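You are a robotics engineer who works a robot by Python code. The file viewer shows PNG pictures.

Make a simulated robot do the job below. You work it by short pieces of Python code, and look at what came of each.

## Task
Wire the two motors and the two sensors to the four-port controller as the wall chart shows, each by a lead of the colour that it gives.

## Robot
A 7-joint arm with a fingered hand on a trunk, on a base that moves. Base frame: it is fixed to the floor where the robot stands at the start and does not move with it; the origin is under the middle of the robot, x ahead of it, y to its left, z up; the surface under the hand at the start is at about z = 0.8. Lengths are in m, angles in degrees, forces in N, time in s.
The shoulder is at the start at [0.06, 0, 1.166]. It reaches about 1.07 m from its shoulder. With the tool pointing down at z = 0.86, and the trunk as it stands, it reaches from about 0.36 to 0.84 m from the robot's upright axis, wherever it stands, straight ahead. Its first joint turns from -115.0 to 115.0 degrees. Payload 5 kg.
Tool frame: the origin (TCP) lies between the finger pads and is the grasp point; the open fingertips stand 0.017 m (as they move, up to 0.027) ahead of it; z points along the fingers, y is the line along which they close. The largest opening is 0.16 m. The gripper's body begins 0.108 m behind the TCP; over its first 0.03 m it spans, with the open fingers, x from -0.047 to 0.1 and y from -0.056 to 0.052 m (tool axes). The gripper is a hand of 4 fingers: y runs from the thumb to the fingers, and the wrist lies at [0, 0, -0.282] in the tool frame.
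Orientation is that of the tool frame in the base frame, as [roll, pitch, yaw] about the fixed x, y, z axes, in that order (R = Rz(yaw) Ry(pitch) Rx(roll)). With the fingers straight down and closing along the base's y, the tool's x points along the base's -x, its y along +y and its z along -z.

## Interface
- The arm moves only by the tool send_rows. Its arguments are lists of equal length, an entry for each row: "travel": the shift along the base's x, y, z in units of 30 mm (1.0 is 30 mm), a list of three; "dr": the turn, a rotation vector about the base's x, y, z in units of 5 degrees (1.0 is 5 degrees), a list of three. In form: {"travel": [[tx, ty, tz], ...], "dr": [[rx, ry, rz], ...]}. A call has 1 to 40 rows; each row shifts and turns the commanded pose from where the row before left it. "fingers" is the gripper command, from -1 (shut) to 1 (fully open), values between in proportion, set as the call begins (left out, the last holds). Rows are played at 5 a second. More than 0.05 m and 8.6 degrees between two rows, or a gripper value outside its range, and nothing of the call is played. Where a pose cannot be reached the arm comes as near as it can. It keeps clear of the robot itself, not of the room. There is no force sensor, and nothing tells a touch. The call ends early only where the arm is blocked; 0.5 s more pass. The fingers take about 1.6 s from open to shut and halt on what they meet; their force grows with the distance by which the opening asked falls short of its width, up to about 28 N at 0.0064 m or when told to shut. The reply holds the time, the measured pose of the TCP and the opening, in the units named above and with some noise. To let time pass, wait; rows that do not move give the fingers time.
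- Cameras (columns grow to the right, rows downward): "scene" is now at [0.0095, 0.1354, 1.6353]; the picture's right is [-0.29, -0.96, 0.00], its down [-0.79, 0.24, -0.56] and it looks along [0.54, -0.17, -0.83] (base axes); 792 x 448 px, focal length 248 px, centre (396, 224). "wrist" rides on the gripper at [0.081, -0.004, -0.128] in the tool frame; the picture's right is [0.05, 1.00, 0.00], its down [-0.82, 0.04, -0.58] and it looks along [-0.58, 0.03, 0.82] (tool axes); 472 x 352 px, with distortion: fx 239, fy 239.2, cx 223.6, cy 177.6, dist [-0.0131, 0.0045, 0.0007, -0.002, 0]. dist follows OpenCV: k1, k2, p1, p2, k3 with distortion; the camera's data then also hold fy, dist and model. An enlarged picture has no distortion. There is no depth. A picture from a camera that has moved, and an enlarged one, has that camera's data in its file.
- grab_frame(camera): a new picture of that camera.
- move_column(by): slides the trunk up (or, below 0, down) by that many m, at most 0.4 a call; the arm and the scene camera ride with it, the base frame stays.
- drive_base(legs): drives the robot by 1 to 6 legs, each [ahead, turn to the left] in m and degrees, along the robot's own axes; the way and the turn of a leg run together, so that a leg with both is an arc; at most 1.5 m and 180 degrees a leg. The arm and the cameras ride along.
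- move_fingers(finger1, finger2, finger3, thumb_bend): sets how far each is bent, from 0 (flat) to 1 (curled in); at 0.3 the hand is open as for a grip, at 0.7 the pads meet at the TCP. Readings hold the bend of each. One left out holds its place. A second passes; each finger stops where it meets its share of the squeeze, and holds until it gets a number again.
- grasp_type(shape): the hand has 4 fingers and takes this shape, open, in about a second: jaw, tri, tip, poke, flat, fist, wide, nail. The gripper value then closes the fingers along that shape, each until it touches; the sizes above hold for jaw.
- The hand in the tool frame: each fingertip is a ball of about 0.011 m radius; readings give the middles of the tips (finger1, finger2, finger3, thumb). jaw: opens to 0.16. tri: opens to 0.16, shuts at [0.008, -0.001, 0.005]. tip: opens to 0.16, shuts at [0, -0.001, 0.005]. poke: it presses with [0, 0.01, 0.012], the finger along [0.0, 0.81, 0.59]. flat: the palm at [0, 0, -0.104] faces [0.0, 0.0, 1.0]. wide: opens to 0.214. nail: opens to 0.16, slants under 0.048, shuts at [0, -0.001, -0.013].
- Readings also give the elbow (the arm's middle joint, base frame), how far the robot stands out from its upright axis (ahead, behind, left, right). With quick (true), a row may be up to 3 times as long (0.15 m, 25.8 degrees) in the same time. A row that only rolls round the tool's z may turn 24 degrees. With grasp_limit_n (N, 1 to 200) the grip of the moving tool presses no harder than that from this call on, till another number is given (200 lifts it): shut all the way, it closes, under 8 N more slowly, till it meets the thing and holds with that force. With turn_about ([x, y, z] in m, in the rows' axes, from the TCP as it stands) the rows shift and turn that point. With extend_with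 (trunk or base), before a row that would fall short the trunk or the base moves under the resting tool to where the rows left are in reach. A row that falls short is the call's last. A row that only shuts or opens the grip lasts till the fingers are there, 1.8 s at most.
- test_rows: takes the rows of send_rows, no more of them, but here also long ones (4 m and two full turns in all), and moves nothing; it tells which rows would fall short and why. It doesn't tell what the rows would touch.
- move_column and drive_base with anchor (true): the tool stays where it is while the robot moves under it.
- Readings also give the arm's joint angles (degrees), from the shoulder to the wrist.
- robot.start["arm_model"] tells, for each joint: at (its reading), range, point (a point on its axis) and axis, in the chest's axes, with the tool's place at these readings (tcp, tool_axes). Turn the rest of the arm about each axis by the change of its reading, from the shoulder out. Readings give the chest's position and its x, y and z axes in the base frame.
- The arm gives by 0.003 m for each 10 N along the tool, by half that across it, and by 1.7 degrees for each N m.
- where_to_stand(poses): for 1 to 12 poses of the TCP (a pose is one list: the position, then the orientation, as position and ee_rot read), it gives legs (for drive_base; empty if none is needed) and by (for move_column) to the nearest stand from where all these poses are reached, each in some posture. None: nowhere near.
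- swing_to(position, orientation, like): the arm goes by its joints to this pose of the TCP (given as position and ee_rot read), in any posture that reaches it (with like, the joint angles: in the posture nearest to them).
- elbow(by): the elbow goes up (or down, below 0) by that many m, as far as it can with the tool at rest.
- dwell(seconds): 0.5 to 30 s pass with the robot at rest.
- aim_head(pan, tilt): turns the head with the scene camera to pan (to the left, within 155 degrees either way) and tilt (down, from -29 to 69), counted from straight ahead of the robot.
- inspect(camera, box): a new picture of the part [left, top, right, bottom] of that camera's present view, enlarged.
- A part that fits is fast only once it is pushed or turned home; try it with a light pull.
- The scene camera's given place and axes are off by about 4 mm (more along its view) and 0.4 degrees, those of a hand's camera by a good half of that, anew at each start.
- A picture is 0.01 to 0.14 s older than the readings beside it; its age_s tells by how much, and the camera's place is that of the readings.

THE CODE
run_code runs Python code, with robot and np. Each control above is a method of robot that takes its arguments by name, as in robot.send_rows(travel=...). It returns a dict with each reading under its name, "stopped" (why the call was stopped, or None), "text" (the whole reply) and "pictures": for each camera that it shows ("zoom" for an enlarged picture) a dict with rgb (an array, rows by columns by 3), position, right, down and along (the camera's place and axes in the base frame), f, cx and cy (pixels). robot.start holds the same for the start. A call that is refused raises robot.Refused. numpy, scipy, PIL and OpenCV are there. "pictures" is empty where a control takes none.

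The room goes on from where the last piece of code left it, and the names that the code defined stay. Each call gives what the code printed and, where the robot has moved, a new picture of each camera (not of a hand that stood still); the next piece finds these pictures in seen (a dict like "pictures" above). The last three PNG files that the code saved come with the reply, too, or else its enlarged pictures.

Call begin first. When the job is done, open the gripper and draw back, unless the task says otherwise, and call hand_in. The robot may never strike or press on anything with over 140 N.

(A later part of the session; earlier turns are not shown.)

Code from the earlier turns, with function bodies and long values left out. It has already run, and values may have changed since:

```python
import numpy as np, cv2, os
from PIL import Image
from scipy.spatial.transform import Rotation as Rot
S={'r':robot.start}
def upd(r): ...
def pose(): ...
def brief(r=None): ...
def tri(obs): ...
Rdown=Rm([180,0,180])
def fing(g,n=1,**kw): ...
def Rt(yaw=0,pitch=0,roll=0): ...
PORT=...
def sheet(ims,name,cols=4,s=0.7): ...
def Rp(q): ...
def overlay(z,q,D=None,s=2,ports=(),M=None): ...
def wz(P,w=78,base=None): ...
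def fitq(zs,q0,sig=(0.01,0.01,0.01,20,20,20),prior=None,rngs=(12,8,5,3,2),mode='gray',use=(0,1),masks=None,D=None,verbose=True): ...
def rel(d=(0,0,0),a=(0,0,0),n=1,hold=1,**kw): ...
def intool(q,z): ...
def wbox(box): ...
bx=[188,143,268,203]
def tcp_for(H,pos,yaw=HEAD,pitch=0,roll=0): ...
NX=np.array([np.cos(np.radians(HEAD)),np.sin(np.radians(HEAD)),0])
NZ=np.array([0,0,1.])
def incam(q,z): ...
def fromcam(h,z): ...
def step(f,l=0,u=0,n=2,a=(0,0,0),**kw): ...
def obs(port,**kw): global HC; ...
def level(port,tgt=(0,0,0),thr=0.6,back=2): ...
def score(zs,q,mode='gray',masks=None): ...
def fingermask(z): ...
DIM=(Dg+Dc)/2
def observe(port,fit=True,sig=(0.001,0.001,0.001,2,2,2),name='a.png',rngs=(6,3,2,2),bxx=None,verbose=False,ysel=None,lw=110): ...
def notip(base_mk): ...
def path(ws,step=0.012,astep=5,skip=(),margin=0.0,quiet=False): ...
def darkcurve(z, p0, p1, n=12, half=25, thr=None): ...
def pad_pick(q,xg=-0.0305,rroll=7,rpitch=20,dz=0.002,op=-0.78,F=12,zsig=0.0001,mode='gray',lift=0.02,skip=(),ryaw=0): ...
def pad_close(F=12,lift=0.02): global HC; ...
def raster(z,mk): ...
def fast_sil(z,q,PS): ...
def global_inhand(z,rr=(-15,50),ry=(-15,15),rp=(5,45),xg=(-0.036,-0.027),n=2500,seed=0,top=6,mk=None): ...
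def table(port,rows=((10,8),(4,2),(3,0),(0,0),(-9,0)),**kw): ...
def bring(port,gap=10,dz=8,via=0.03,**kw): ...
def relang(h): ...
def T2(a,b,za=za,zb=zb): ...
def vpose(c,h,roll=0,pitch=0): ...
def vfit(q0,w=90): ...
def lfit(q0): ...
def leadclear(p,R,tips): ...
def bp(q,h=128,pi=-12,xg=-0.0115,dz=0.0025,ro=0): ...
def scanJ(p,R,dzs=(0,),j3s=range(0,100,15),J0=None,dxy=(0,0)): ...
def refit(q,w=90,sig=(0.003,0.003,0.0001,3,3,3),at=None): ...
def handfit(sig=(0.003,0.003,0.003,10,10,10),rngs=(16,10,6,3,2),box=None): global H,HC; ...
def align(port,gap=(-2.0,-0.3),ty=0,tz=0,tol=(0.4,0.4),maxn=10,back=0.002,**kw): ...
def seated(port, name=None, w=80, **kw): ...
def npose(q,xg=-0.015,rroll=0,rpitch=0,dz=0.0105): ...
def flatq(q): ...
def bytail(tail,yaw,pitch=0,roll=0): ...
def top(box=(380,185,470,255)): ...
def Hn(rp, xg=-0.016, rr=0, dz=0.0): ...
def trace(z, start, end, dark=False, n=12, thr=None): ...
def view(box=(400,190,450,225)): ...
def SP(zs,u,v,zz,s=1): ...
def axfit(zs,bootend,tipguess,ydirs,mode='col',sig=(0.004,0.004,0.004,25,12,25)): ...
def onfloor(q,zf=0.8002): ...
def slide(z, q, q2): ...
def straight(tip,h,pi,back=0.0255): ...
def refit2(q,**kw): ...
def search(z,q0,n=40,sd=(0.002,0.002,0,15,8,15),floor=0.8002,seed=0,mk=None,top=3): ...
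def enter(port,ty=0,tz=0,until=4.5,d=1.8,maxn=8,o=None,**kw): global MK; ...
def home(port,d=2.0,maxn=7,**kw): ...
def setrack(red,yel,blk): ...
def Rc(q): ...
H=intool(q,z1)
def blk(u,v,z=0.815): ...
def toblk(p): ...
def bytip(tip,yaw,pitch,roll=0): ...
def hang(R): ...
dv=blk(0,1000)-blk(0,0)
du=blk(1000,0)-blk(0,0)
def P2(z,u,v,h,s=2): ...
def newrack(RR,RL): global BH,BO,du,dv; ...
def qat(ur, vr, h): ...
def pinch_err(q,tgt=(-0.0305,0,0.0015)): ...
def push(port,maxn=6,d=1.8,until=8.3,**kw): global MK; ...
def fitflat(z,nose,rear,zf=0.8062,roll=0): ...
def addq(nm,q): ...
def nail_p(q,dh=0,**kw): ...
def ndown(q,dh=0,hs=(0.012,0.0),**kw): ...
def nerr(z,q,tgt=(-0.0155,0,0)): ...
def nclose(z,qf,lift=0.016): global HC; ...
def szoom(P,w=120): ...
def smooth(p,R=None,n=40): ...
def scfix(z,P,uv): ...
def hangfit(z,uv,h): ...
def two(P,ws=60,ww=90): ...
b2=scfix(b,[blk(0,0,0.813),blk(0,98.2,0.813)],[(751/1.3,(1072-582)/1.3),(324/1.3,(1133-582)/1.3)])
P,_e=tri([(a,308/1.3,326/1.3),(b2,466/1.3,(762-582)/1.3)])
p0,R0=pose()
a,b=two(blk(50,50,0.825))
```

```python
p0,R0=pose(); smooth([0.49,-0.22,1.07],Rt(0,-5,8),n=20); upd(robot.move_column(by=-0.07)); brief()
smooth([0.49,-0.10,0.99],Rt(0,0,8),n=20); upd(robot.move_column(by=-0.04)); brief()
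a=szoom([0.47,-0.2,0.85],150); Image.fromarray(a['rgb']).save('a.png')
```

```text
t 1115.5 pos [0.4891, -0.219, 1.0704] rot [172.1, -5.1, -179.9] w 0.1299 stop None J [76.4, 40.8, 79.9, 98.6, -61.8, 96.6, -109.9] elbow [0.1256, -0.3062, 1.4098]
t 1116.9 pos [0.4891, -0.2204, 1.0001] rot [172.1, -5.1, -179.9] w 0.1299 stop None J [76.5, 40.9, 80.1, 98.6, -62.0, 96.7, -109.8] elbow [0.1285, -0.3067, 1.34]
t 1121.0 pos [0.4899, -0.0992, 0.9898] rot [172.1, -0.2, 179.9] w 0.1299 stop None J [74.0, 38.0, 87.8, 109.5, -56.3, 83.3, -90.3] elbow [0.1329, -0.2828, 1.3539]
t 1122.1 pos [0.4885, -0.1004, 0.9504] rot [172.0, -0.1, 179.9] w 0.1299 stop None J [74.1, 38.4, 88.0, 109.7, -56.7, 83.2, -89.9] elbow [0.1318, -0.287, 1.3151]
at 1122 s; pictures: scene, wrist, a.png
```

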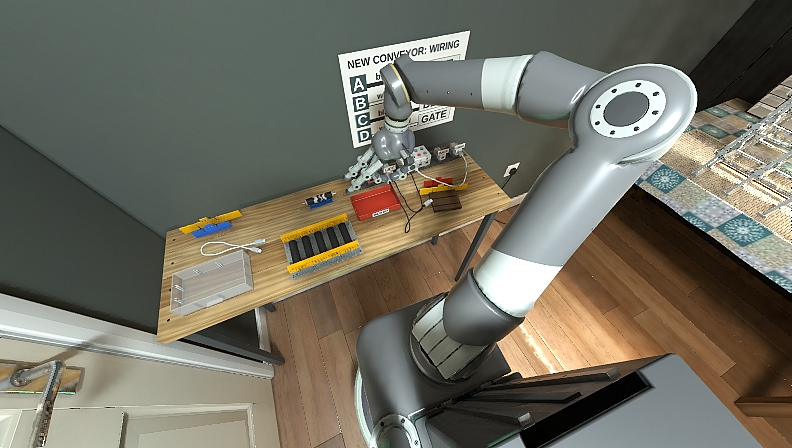

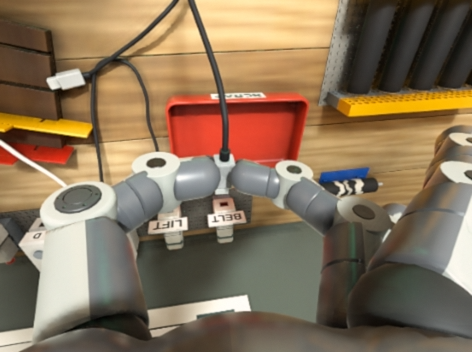

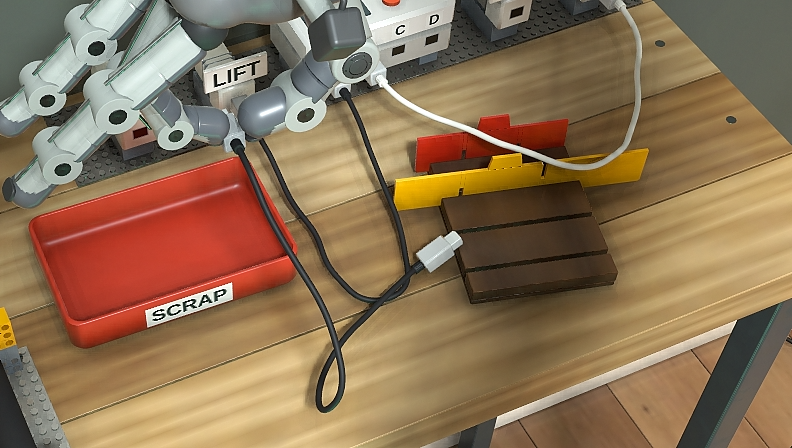

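```python
z,q=handfit(box=bx); table('BELT',rows=((10,8),(4,2),(3,0),(0,0),(-9,0)))
p,R=tcp_for(H,PORT['BELT']-NX*0.021+NZ*0.045); smooth(p,R,n=16); upd(robot.aim_head(pan=-10,tilt=55))
z,q=handfit(box=bx)
a=szoom([0.5,-0.17,0.83],130); sheet([overlay(z,q,s=1),a['rgb']],'a.png',1,1.2)
```

```text
score 0.93 q [ 0.5057 -0.1029  0.9476 -0.3408  9.6211 -0.6339] rel [8.5 1.6 9.4] pinch in plug [-19.3  -0.9  11. ] dep 167.8
10 8 [(10.1, 'tray2', 'thumbnail'), (14.0, 'tray3', 'thumbdrum1'), (18.5, 'plugLIFT', 'thumbdrum1'), (19.1, 'bootLIFT', 'thumb1')]
4 2 [(4.9, 'tray2', 'thumbdrum1'), (8.7, 'tray3', 'thumbdrum1'), (12.7, 'plugLIFT', 'thumb1'), (14.6, 'bootLIFT', 'thumb1')]
3 0 [(2.9, 'tray2', 'thumbdrum1'), (7.3, 'tray3', 'thumbdrum1'), (10.9, 'plugLIFT', 'thumb1'), (13.2, 'bootLIFT', 'thumb1')]
0 0 [(4.1, 'tray2', 'thumbdrum1'), (8.7, 'tray3', 'thumbdrum1'), (9.8, 'plugLIFT', 'thumb1'), (13.2, 'bootLIFT', 'thumb1')]
-9 0 [(6.4, 'BELT', 'thumb0'), (8.0, 'LIFT', 'thumbdrum1'), (8.0, 'LIFTlab', 'thumbdrum1'), (8.6, 'BELTlab', 'thumb0')]
t 1126.8 pos [0.5889, -0.0814, 0.8807] rot [171.6, 9.9, -176.0] w 0.1299 stop None J [60.3, 47.6, 77.0, 105.4, -64.9, 67.5, -82.8] elbow [0.2059, -0.3009, 1.266]
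score 0.67 q [ 0.6059 -0.0798  0.8812  3.9147 -5.1756  0.5333] rel [7.9 0.8 4.8] pinch in plug [-18.1  -3.4  12.5] dep 166.9
at 1128 s; pictures: scene, wrist, a.png
```

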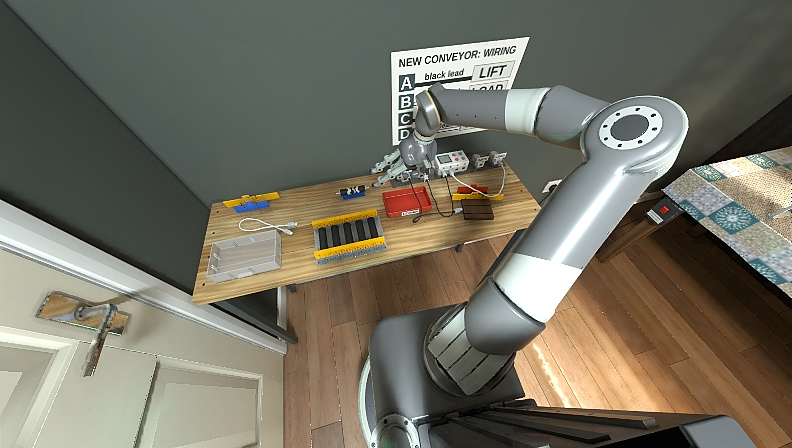

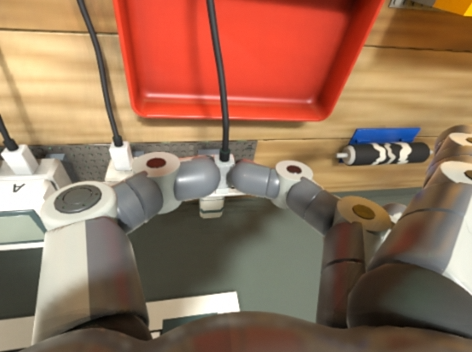

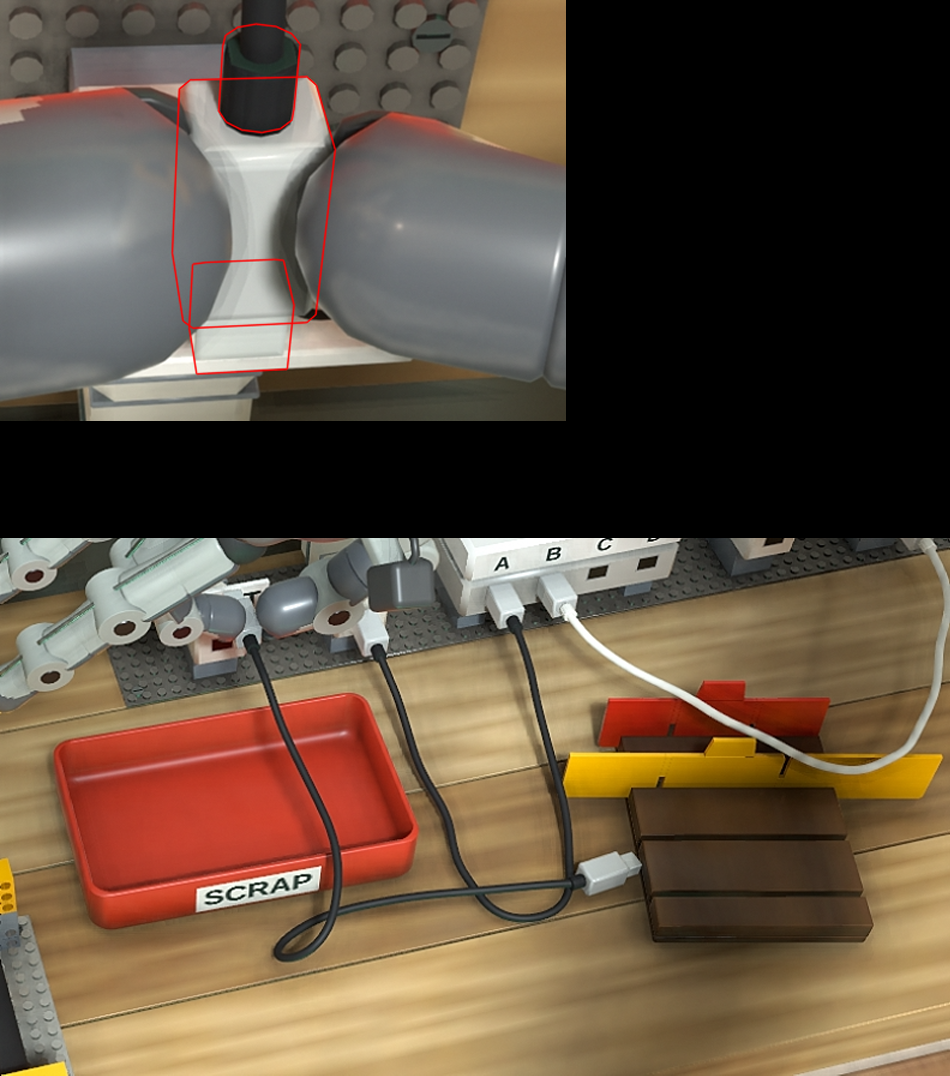

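```python
ims=[]
smooth([0.52,-0.13,0.98],Rt(-30,10,8),n=16); smooth([0.48,-0.20,1.0],Rt(-70,10,8),n=16); ims.append(szoom([0.5,-0.15,0.86],150)['rgb'])
smooth([0.56,-0.17,0.93],Rt(-55,10,8),n=16); ims.append(szoom([0.5,-0.15,0.86],150)['rgb'])
sheet(ims,'a.png',1,1.1)
```

```text
t 1131.3 pos [0.5184, -0.1275, 0.9807] rot [171.8, 9.5, 150.3] w 0.1299 stop None J [83.5, 30.0, 92.8, 112.7, -53.3, 70.0, -59.5] elbow [0.0918, -0.2506, 1.3461]
t 1134.8 pos [0.4793, -0.2024, 0.9991] rot [172.0, 10.0, 109.9] w 0.1299 stop None J [101.4, 18.5, 98.9, 114.9, -47.2, 69.2, -31.4] elbow [0.0467, -0.1866, 1.3795]
t 1138.5 pos [0.5619, -0.168, 0.9303] rot [171.8, 10.1, 124.7] w 0.1299 stop None J [68.1, 29.5, 73.2, 109.5, -57.1, 63.5, -31.7] elbow [0.141, -0.2368, 1.3412]
at 1138 s; pictures: scene, wrist, a.png
```

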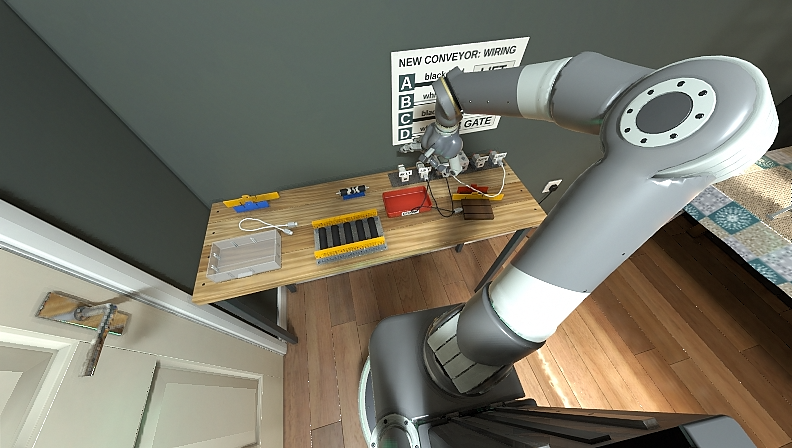

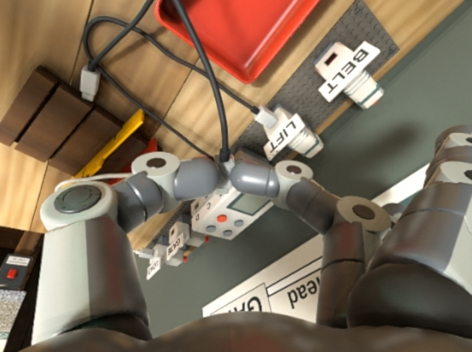

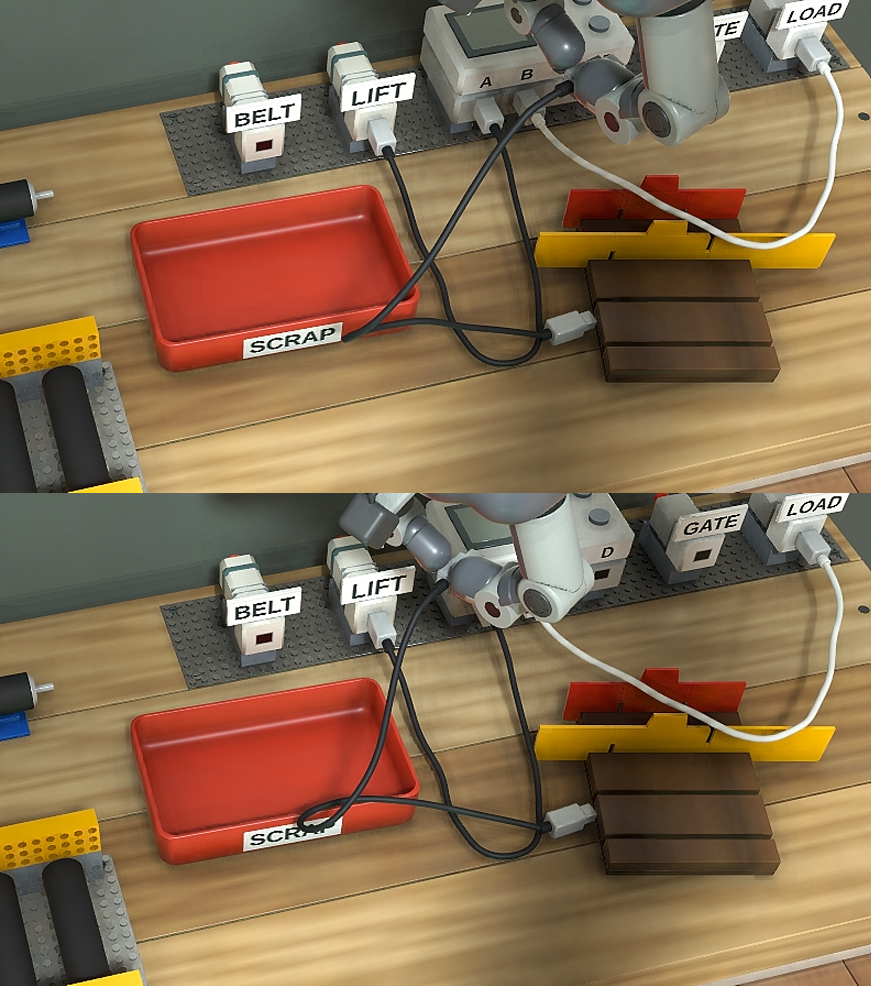

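```python
z,q=handfit(box=bx,rngs=(10,6,3,2)); 
p,R=tcp_for(H,PORT['BELT']-NX*0.024+NZ*0.06); smooth(p,R,n=16)
p,R=tcp_for(H,PORT['BELT']-NX*0.019+NZ*0.008); path([(p+NZ*0.02-NX*0.002,R),(p,R)],step=0.007); rel(); brief()
z,q=handfit(box=bx,rngs=(10,6,3,2))
MK=fingermask; OPT=dict(bxx=bx,lw=110); o=obs('BELT',**OPT)
sheet([S['ov'][::2,::2],S['zl']['rgb']],'a.png',2,1.5)
```

```text
score 0.76 q [  0.5704  -0.1842   0.9272 -55.6903  -1.1694  -0.7051] rel [8.8 1.7 8.8] pinch in plug [-19.8  -1.3  14.6] dep 169.9
t 1142.0 pos [0.5821, -0.079, 0.8991] rot [171.2, 9.2, -176.1] w 0.1299 stop None J [61.3, 45.9, 78.5, 104.8, -63.0, 70.0, -84.8] elbow [0.2, -0.2933, 1.2729]
t 1144.2 pos [0.5877, -0.0796, 0.8464] rot [171.0, 8.6, -175.5] w 0.1299 stop None J [58.4, 50.1, 73.9, 105.8, -66.3, 65.7, -81.9] elbow [0.2168, -0.3034, 1.2489]
t 1144.6 pos [0.5878, -0.0797, 0.8464] rot [171.1, 8.6, -175.5] w 0.1299 stop None J [58.3, 50.1, 73.9, 105.7, -66.3, 65.7, -81.9] elbow [0.2211, -0.3011, 1.252]
score 0.76 q [ 0.6098 -0.0789  0.84    3.4816 -6.0158 -1.8106] rel [10.8  1.4  2.4] pinch in plug [-21.6  -3.4  19.8] dep 175.8
tip [-5.61  0.98  4.55] rigid [-5.61  0.96  4.57] ypr [-0.3 -6.1 -1.9] moved 0.01 dep 175.9 fix [ 0.7 -0.1 -0.2] ncc 0.99
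at 1145 s; pictures: scene, wrist, a.png
```

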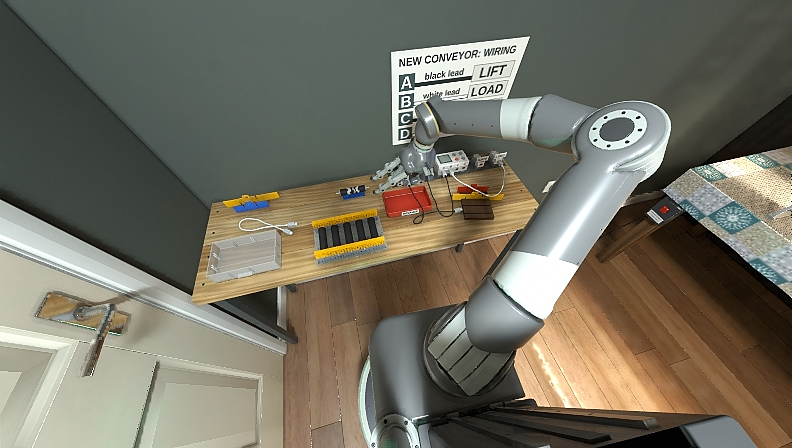

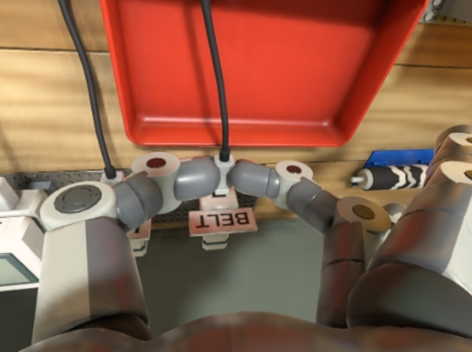

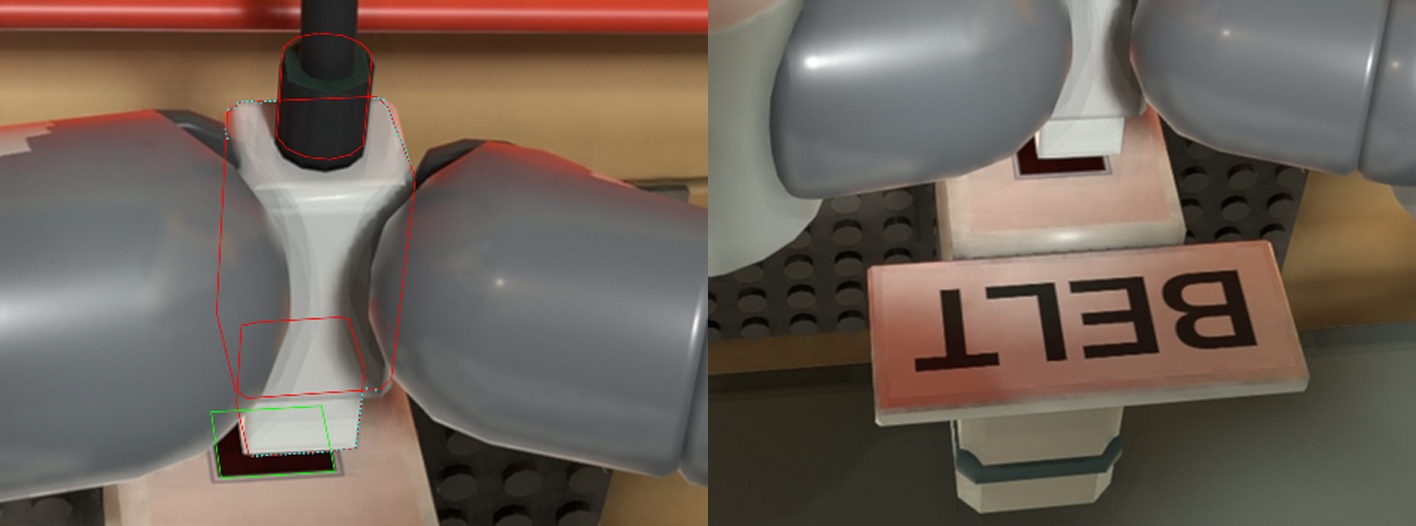

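```python
print(DIM)
def relq(z,rel_,pin):
    ro,ya,pi=rel_; Rrel=Rot.from_euler('x',ro,degrees=True).as_matrix()@Rot.from_euler('z',ya,degrees=True).as_matrix()@Rot.from_euler('y',-pi,degrees=True).as_matrix()@Rdown
    Rq=z['R']@Rrel.T; c=z['tcp']+z['R']@(z['tips'][1]*0.53+z['tips'][3]*0.47)
    return np.r_[c-Rq@(np.array(pin)/1000),Rot.from_matrix(Rq).as_euler('ZYX',degrees=True)]
z=wbox(bx); mk=fingermask(z); ims=[]
q0=relq(z,(8.5,1.6,9.4),(-19.3,-0.9,11.0))
for use in ((0,1),(0,1,2)):
    qq=fitq(z,q0,(0.0004,0.001,0.0004,2,3,2),rngs=(8,4,3,2),mode='col',masks=[mk],use=use,verbose=False); h=intool(qq,z)
    c=z['tcp']+z['R']@(z['tips'][1]*0.53+z['tips'][3]*0.47)
    print(round(score([z],qq,'col',[mk]),2),relang(h),np.round(Rp(qq).T@(c-qq[:3])*1000,1),np.linalg.norm(incam(qq,z)[0])); ims.append(overlay(z,qq,s=2)[:,200:750])
sheet([overlay(z,q0,s=2)[:,200:750]]+ims,'a.png',3,0.9)
```

```text
[0.0221 0.013  0.0121 0.0091 0.0093 0.0069 0.007  0.0035 0.001  0.0001
 0.0012]
0.6 [9.4 2.7 7.7] [-19.1  -1.5  11.4] 0.1680798154473701
0.55 [8.6 2.1 7.4] [-18.9  -1.2  11.5] 0.16803632960588877
at 1145 s; pictures: a.png
```

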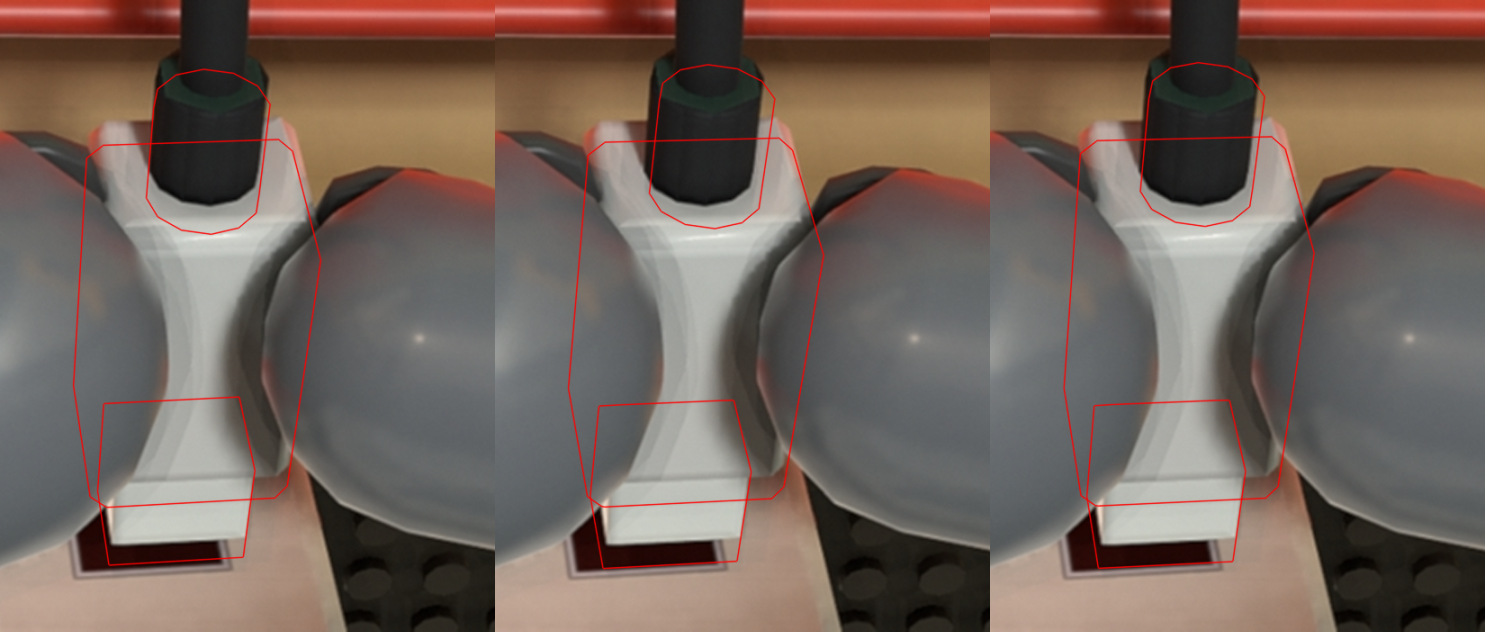

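```python
def pshift(z,q,du_,dv_):
    q=np.array(q); dep=(q[:3]-z['position'])@z['along']; q[:3]+=(z['right']*du_+z['down']*dv_)*dep/z['f']; return q
ims=[]; q1=pshift(z,q0,0,-11.5)
for use,sg in (((0,1),0.0004),((0,1,2),0.0004),((0,1,2),0.003)):
    qq=fitq(z,q1,(sg,0.001,sg,2,3,2),rngs=(5,3,2,2),mode='col',masks=[mk],use=use,verbose=False); h=intool(qq,z)
    c=z['tcp']+z['R']@(z['tips'][1]*0.53+z['tips'][3]*0.47)
    print(round(score([z],qq,'col',[mk]),2),relang(h),np.round(Rp(qq).T@(c-qq[:3])*1000,1),np.linalg.norm(incam(qq,z)[0])); ims.append(overlay(z,qq,s=2)[:,200:750])
    if use==(0,1,2) and sg<0.001: qbest=qq
sheet(ims,'a.png',3,0.9); print(z['tips'])
```

```text
0.82 [8.2 1.4 8.4] [-18.3  -1.   12.3] 0.16821307656404005
0.81 [8.5 1.5 8.6] [-18.3  -1.1  12.2] 0.16823737167449343
0.79 [8.5 1.5 8. ] [-18.9  -1.3  13.1] 0.16919738773157403
[[ 0.0298  0.1263 -0.0154]
 [ 0.0003  0.0119 -0.0106]
 [-0.0297  0.1197 -0.0104]
 [-0.0004 -0.0167 -0.0128]]
at 1145 s; pictures: a.png
```

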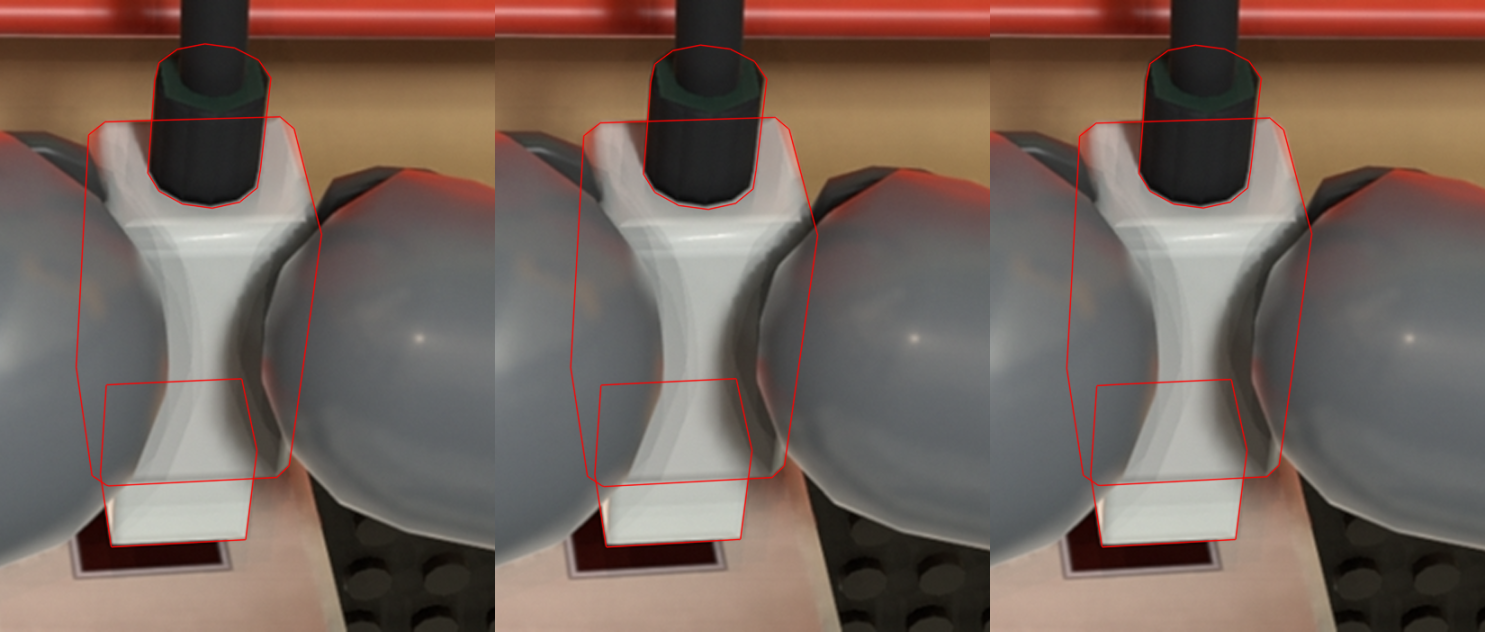

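```python
HC=incam(qbest,z); H=intool(qbest,z); FIXDEP=0.1682
def obs(port,**kw):
    global HC
    off=observe(port,fit=True,name=None,sig=kw.pop('sig',(0.0004,0.001,0.0004,2,1,2)),**kw); hc=S['hc']
    HC=hc if FIXDEP is None else (hc[0]*FIXDEP/np.linalg.norm(hc[0]),hc[1]); return off*1000
OPT=dict(bxx=bx,lw=110,sig=(0.0002,0.0007,0.0002,1,0.5,1))
o=obs('BELT',**OPT); table('BELT',rows=((3,0),(0,0),(-9,0)))
step(5,-o[1]*0.8,-5,n=2); o=obs('BELT',**OPT); brief()
sheet([S['ov'][::2,::2],S['zl']['rgb']],'a.png',2,1.5)
```

```text
tip [-10.9   -0.18   8.89] rigid [-10.9   -0.2    8.86] ypr [ 0.5 -0.1  0.6] moved 0.01 dep 168.2 fix [ 0.7 -0.1 -0.2] ncc 0.99
3 0 [(4.4, 'tray2', 'thumbdrum1'), (8.5, 'tray3', 'thumbdrum1'), (11.1, 'plugLIFT', 'thumb1'), (13.8, 'bootLIFT', 'thumb1')]
0 0 [(5.7, 'tray2', 'thumbdrum1'), (10.0, 'tray3', 'thumbdrum1'), (10.1, 'plugLIFT', 'thumb1'), (13.8, 'bootLIFT', 'thumb1')]
-9 0 [(5.5, 'BELT', 'thumb0'), (6.7, 'LIFTlab', 'thumbdrum1'), (7.1, 'LIFT', 'thumbdrum1'), (7.4, 'BELTlab', 'thumb0')]
tip [-4.62  0.8   4.74] rigid [-4.63  0.79  4.73] ypr [ 0.7 -0.   1. ] moved 0.01 dep 168.2 fix [ 1.3 -0.7 -0.1] ncc 0.99
t 1145.4 pos [0.5937, -0.0791, 0.8432] rot [171.1, 8.6, -175.5] w 0.1299 stop None J [57.1, 50.7, 73.0, 104.7, -66.6, 65.7, -81.9] elbow [0.2263, -0.2999, 1.2457]
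at 1145 s; pictures: scene, wrist, a.png
```

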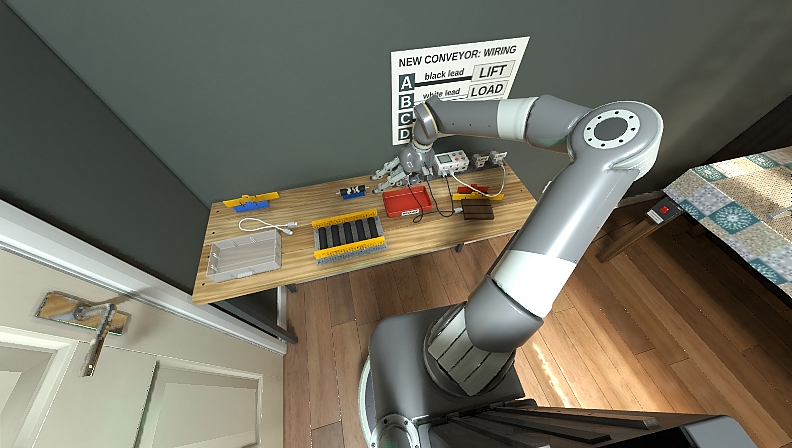

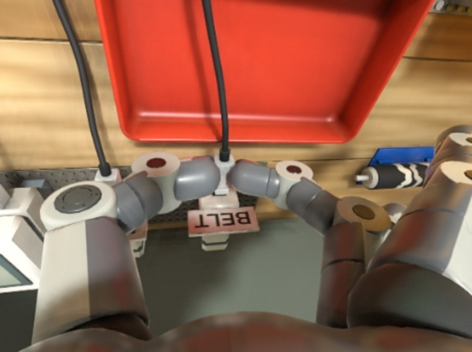

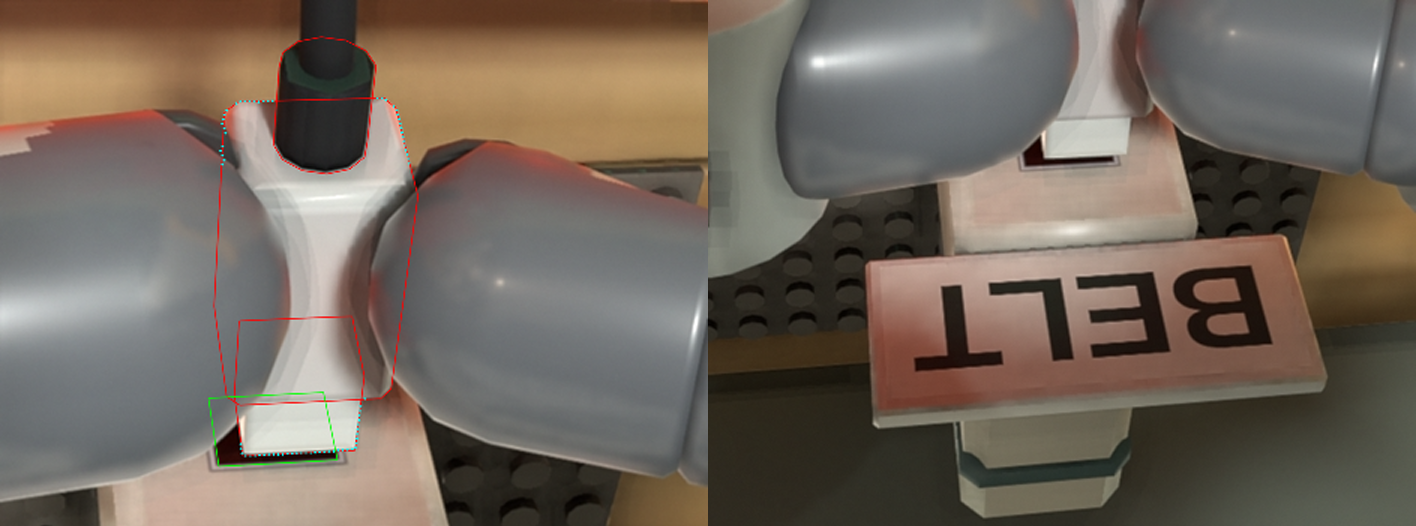

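```python
step(1.5,-0.6,-3.5,n=2)
o,ok=align('BELT',**OPT); print(ok); ims=[S['ov'][:,200:750]]
if ok:
    o,ok=enter('BELT',o=o,until=3.0,d=1.6,**OPT); print(ok); ims.append(S['ov'][:,200:750])
brief(); print(S['r']['fingertips']); sheet(ims,'a.png',2,1.0)
```

```text
tip [-3.4  -0.8   1.78] rigid [-3.39 -0.76  1.77] ypr [ 0.5 -0.1  0.7] moved 0.02 dep 168.2 fix [ 0.8  0.3 -0. ] ncc 0.99
tip [-1.18 -0.31 -0.78] rigid [-1.19 -0.39 -0.68] ypr [0.8 0.2 1.2] moved 0.05 dep 168.3 fix [ 1.7  0.2 -0.6] ncc 0.99
tip [-2.43  0.96  0.78] rigid [-2.43  0.97  0.78] ypr [0.8 0.2 1.3] moved 0.01 dep 168.2 fix [ 0.1 -1.3  0.2] ncc 0.99
tip [-1.36  0.11  0.38] rigid [-1.39  0.09  0.42] ypr [0.7 0.1 1.4] moved 0.02 dep 168.2 fix [ 0.5 -1.2 -1.1] ncc 0.99
True
tip [ 0.93 -0.65  0.54] rigid [ 0.61 -0.51  0.16] ypr [-0.2 -0.2  0.8] moved 0.45 dep 168.2 fix [ 1.1 -0.2 -0. ] ncc 0.99
tip [ 1.41 -0.92 -0.67] rigid [ 1.55 -0.84 -0.56] ypr [-0.4 -0.3  0.8] moved 0.19 dep 168.2 fix [ 0.5 -0.1 -0.2] ncc 0.99
tip [ 1.79 -0.61  0.29] rigid [ 1.74 -0.63  0.23] ypr [-0.5 -0.2  0.5] moved 0.08 dep 168.2 fix [-0.   0.4 -0.5] ncc 0.99
stuck
False
t 1150.1 pos [0.6018, -0.0796, 0.8389] rot [171.2, 8.5, -175.7] w 0.1299 stop None J [56.0, 51.3, 71.9, 103.5, -66.8, 65.6, -82.1] elbow [0.2327, -0.2993, 1.2411]
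[[0.0298, 0.1263, -0.0154], [0.0003, 0.0119, -0.0106], [-0.0297, 0.1197, -0.0104], [-0.0004, -0.0167, -0.0128]]
at 1150 s; pictures: scene, wrist, a.png
```

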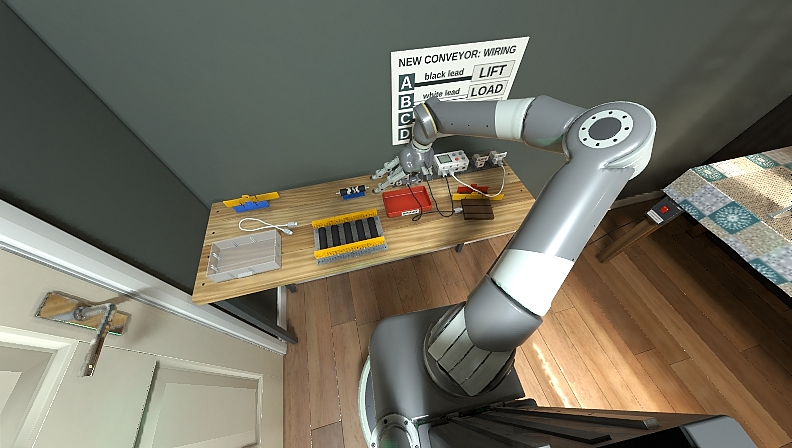

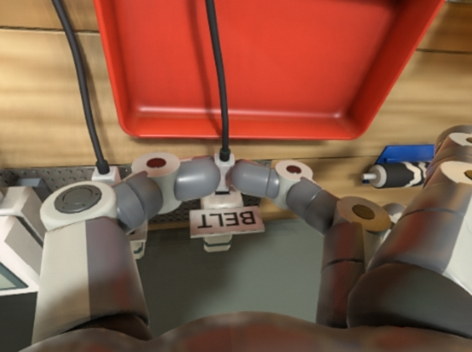

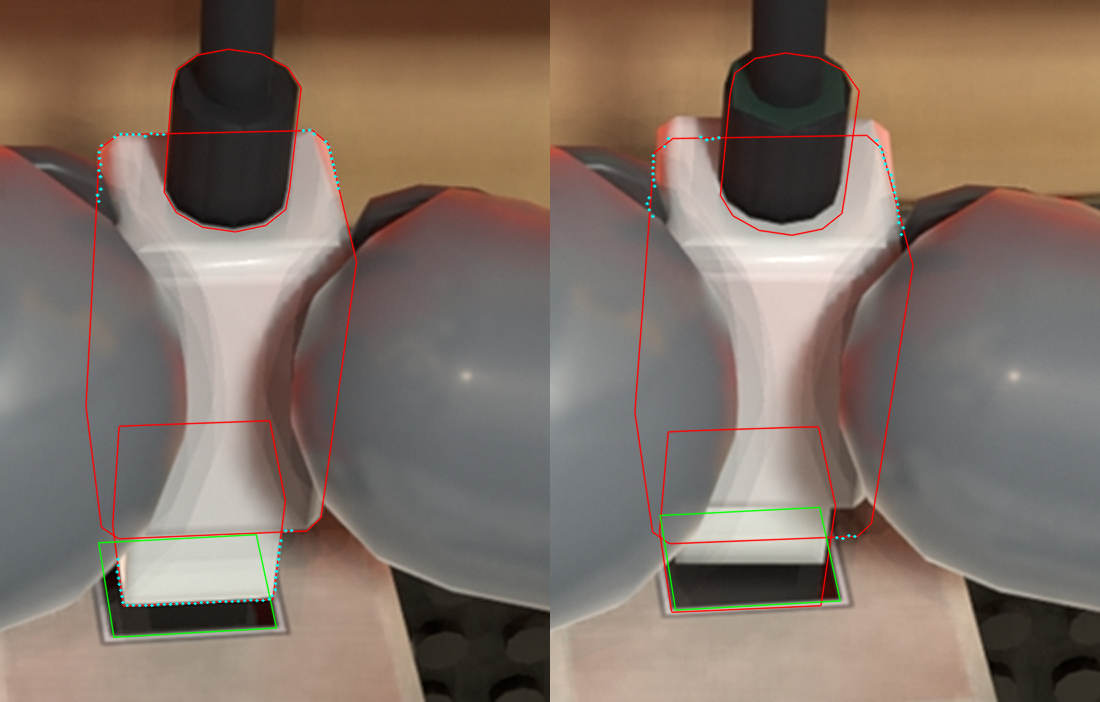

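```python
step(-5,0,1.5,n=2); MK=fingermask
z=wbox(bx); mk=fingermask(z); out=[]
qh=fromcam(HC,z)
for pi in (8,12,16,20,24):
    q0=relq(z,(8.5,1.5,pi),(-18.3,-1.1,12.2))
    for dv_ in (-20,-12,-4,4):
        try:
            qq=fitq(z,pshift(z,q0,0,dv_),(0.0006,0.001,0.0006,2,3,2),rngs=(5,3,2,2),mode='col',masks=[mk],use=(0,1,2),verbose=False); out.append((score([z],qq,'col',[mk]),qq))
        except Exception as e: pass
out.sort(key=lambda t:-t[0]); c=z['tcp']+z['R']@(z['tips'][1]*0.53+z['tips'][3]*0.47)
for s_,qq in out[:5]: print(round(s_,2),relang(intool(qq,z)),np.round(Rp(qq).T@(c-qq[:3])*1000,1),np.linalg.norm(incam(qq,z)[0]).round(4))
sheet([overlay(z,o_[1],s=2)[:,200:750] for o_ in out[:2]],'a.png',2,1.0)
```

```text
0.45 [ 7.   2.7 14.2] [-19.   -1.4  11.6] 0.1684
0.43 [6.9 3.2 5. ] [-16.   -1.   14.5] 0.1678
0.43 [5.  0.6 7.1] [-17.8  -0.3  13. ] 0.168
0.39 [5.7 0.8 8.5] [-18.6  -0.4  11.9] 0.1679
0.38 [ 6.9  3.3 10.6] [-17.8  -1.3  12.8] 0.1681
at 1151 s; pictures: scene, wrist, a.png
```

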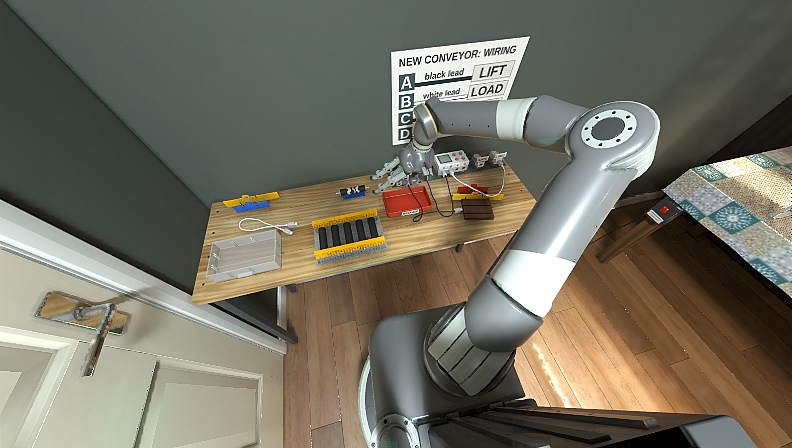

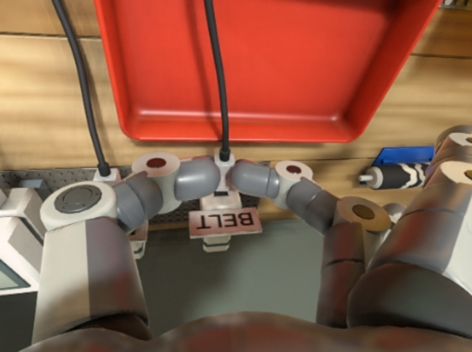

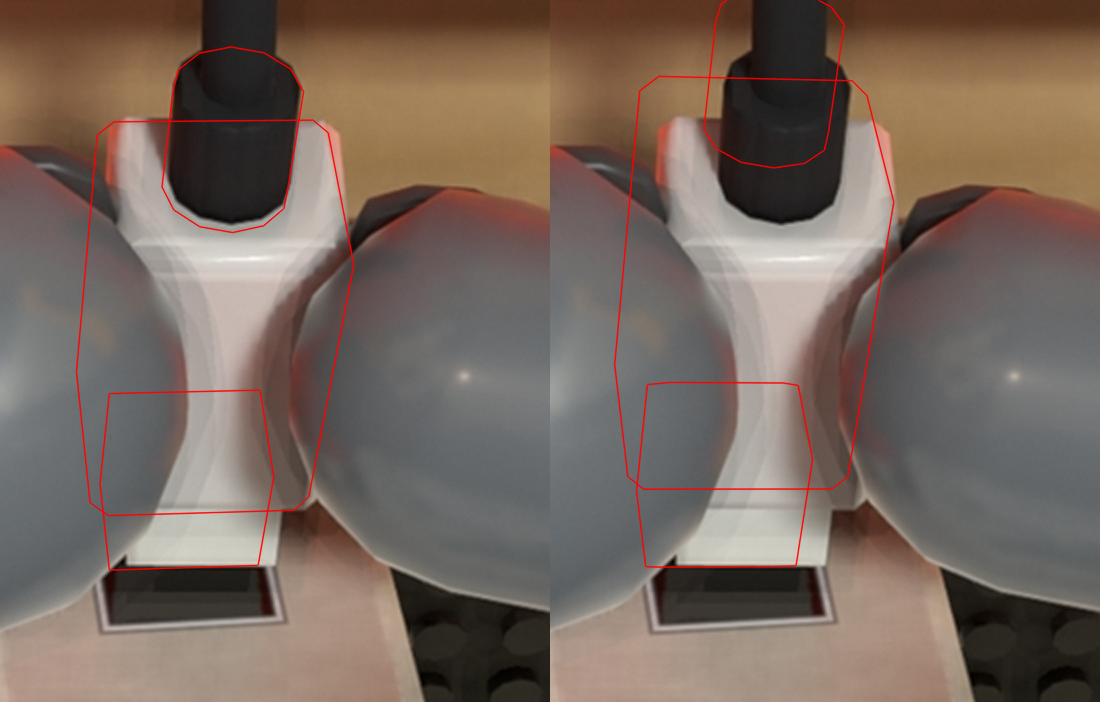

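```python
def nfit(z,rels,pin=(-18.3,-1.1,12.2),dus=(-6,0,6),dvs=(-20,-12,-4,4),sg=0.0006,show=3):
    mk=fingermask(z); out=[]
    for rl in rels:
        q0=relq(z,rl,pin)
        for dv_ in dvs:
            for du_ in dus:
                try:
                    qq=fitq(z,pshift(z,q0,du_,dv_),(sg,0.001,sg,2,3,2),rngs=(5,3,2,2),mode='col',masks=[mk],use=(0,1,2),verbose=False); out.append((score([z],qq,'col',[mk]),qq))
                except Exception as e: pass
    out.sort(key=lambda t:-t[0]); c=z['tcp']+z['R']@(z['tips'][1]*0.53+z['tips'][3]*0.47)
    for s_,qq in out[:show]: print(round(s_,2),relang(intool(qq,z)),np.round(Rp(qq).T@(c-qq[:3])*1000,1),np.linalg.norm(incam(qq,z)[0]).round(4))
    return out[0][1]
qq=nfit(z,[(7,1,pi) for pi in (11,14,17)],dus=(4,8),dvs=(-12,-6,0,6))
Image.fromarray(overlay(z,qq,s=2)[:,200:750]).save('a.png')
```

```text
0.88 [ 3.2  0.5 14.4] [-18.7  -0.9  11.5] 0.1682
0.88 [ 3.4  0.6 14.3] [-18.8  -1.   11.6] 0.1683
0.87 [ 3.4  0.6 14.3] [-18.8  -1.   11.6] 0.1683
at 1151 s; pictures: a.png
```

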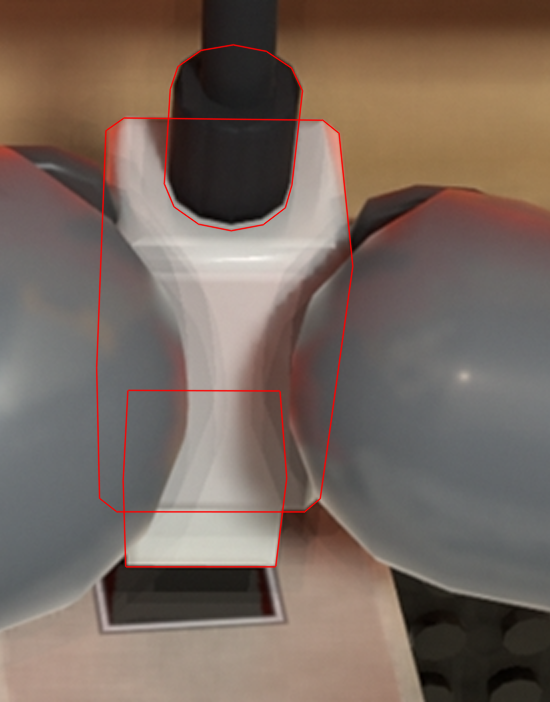

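```python
step(-2,0,3,n=1)
fing(-1,3,grasp_limit_n=18); upd(robot.move_fingers(finger1=0,finger3=0)); upd(robot.move_fingers(finger1=0,finger3=0)); print(S['r']['fingertips'])
z=wbox(bx); qq=nfit(z,[(3,0.5,14),(0,0,12),(0,0,16)],pin=(-18.7,-0.9,11.5),dus=(-4,0,4),dvs=(-6,0,6),sg=0.0012)
Image.fromarray(overlay(z,qq,s=2)[:,200:750]).save('a.png'); HC=incam(qq,z); H=intool(qq,z); table('BELT',rows=((6,4),(3,0),(0,0),(-9,0)))
```

```text
g -1 w 0.0028 bend [0.16, 0.74, 0.17, 0.6] tips [[0.0299, 0.108, -0.0032], [0.0003, 0.0119, -0.0106], [-0.0295, 0.1056, 0.0007], [-0.0004, -0.0167, -0.0128]]
[[0.0307, 0.1253, -0.0165], [0.0003, 0.0119, -0.0106], [-0.03, 0.1061, -0.0011], [-0.0004, -0.0167, -0.0128]]
0.73 [ 2.9  0.4 14.2] [-17.9  -0.8  12.2] 0.1692
0.64 [ 1.9  0.4 13.4] [-18.7  -0.7  13.2] 0.1705
0.63 [ 1.3  0.3 13.3] [-18.9  -0.6  13.5] 0.1707
6 4 [(11.1, 'tray2', 'thumbdrum1'), (14.8, 'tray3', 'thumbdrum1'), (19.0, 'plugLIFT', 'thumb1'), (20.3, 'BELT', 'thumb0')]
3 0 [(7.2, 'tray2', 'thumbdrum1'), (11.5, 'tray3', 'thumbdrum1'), (15.5, 'plugLIFT', 'thumb1'), (17.3, 'BELT', 'thumb0')]
0 0 [(8.3, 'tray2', 'thumbdrum1'), (12.6, 'tray3', 'thumbdrum1'), (14.3, 'BELT', 'thumb0'), (14.5, 'plugLIFT', 'thumb1')]
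-9 0 [(5.4, 'BELT', 'thumb0'), (7.1, 'LIFTlab', 'thumbdrum1'), (7.4, 'BELTlab', 'thumb0'), (8.8, 'LIFT', 'thumbdrum1')]
at 1154 s; pictures: scene, wrist, a.png
```

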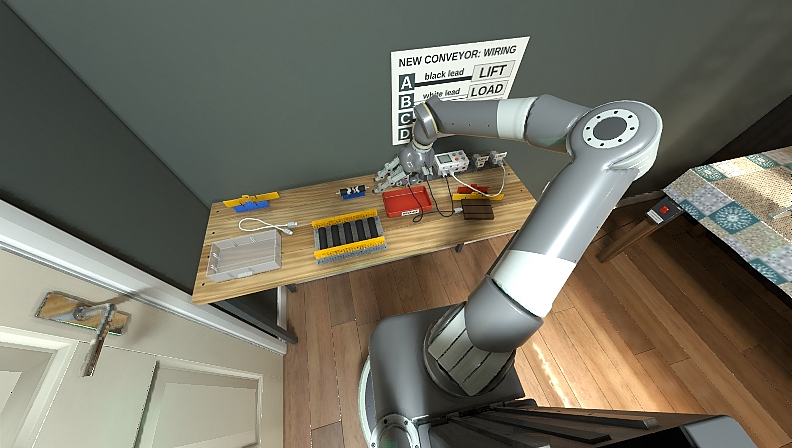

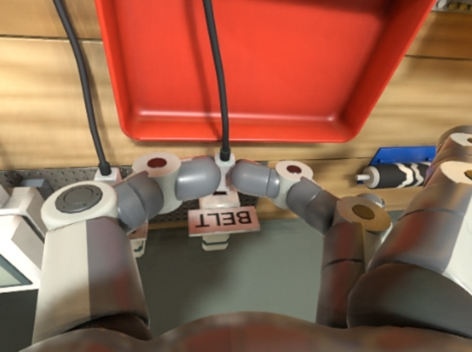

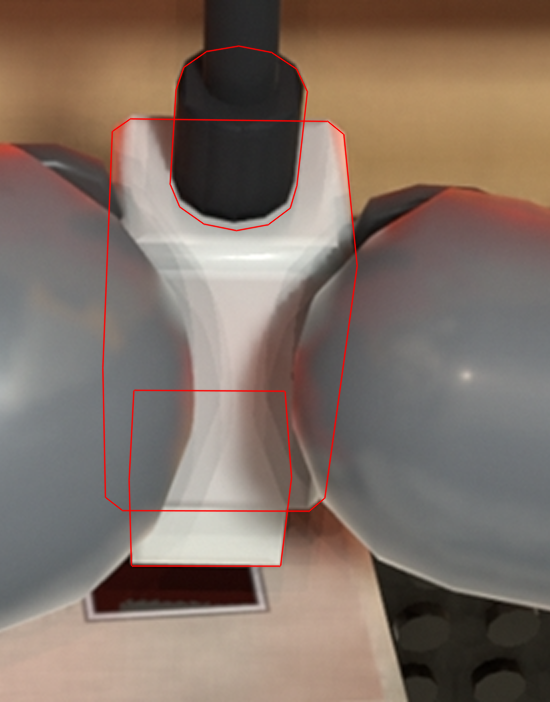

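```python
FIXDEP=0.1685; MK=fingermask
OPT=dict(bxx=bx,lw=110,sig=(0.0003,0.0007,0.0003,1.5,1.5,1.5),rngs=(8,4,2,2))
o=obs('BELT',**OPT); level('BELT',tgt=(0,-0.5,0)); o=obs('BELT',**OPT); ims=[S['ov'][:,200:750]]
o,ok=align('BELT',gap=(-2.6,-1.2),tz=0.8,**OPT); print(ok); ims.append(S['ov'][:,200:750]); brief(); sheet(ims,'a.png',2,1.0)
Image.fromarray(szoom(PORT['BELT'],30)['rgb']).save('b.png')
```

```text
tip [-4.41  1.66  1.64] rigid [-4.36  1.64  1.53] ypr [2.3 5.1 6.4] moved 0.03 dep 169.1 fix [ 0.6 -0.8 -0. ] ncc 0.99
tip [-7.88  2.17  2.95] rigid [-7.79  2.22  2.96] ypr [ 0.3 -0.4 -0.2] moved 0.06 dep 168.4 fix [ 1.7  0.3 -0. ] ncc 0.99
tip [-7.86  2.17  2.95] rigid [-7.81  2.18  2.88] ypr [ 0.4 -0.4 -0.2] moved 0.01 dep 168.4 fix [ 1.8  0.3 -0. ] ncc 0.99
tip [-1.92 -0.07  1.1 ] rigid [-1.83 -0.06  1.11] ypr [ 0.4 -0.1  0.4] moved 0.03 dep 168.4 fix [ 1.5 -0.8  0.2] ncc 0.99
True
t 1156.3 pos [0.5991, -0.0791, 0.8378] rot [177.5, 14.2, -176.0] w 0.1305 stop None J [56.2, 45.9, 71.1, 110.6, -72.4, 57.4, -69.8] elbow [0.2192, -0.2819, 1.2719]
at 1156 s; pictures: scene, wrist, a.png, b.png
```

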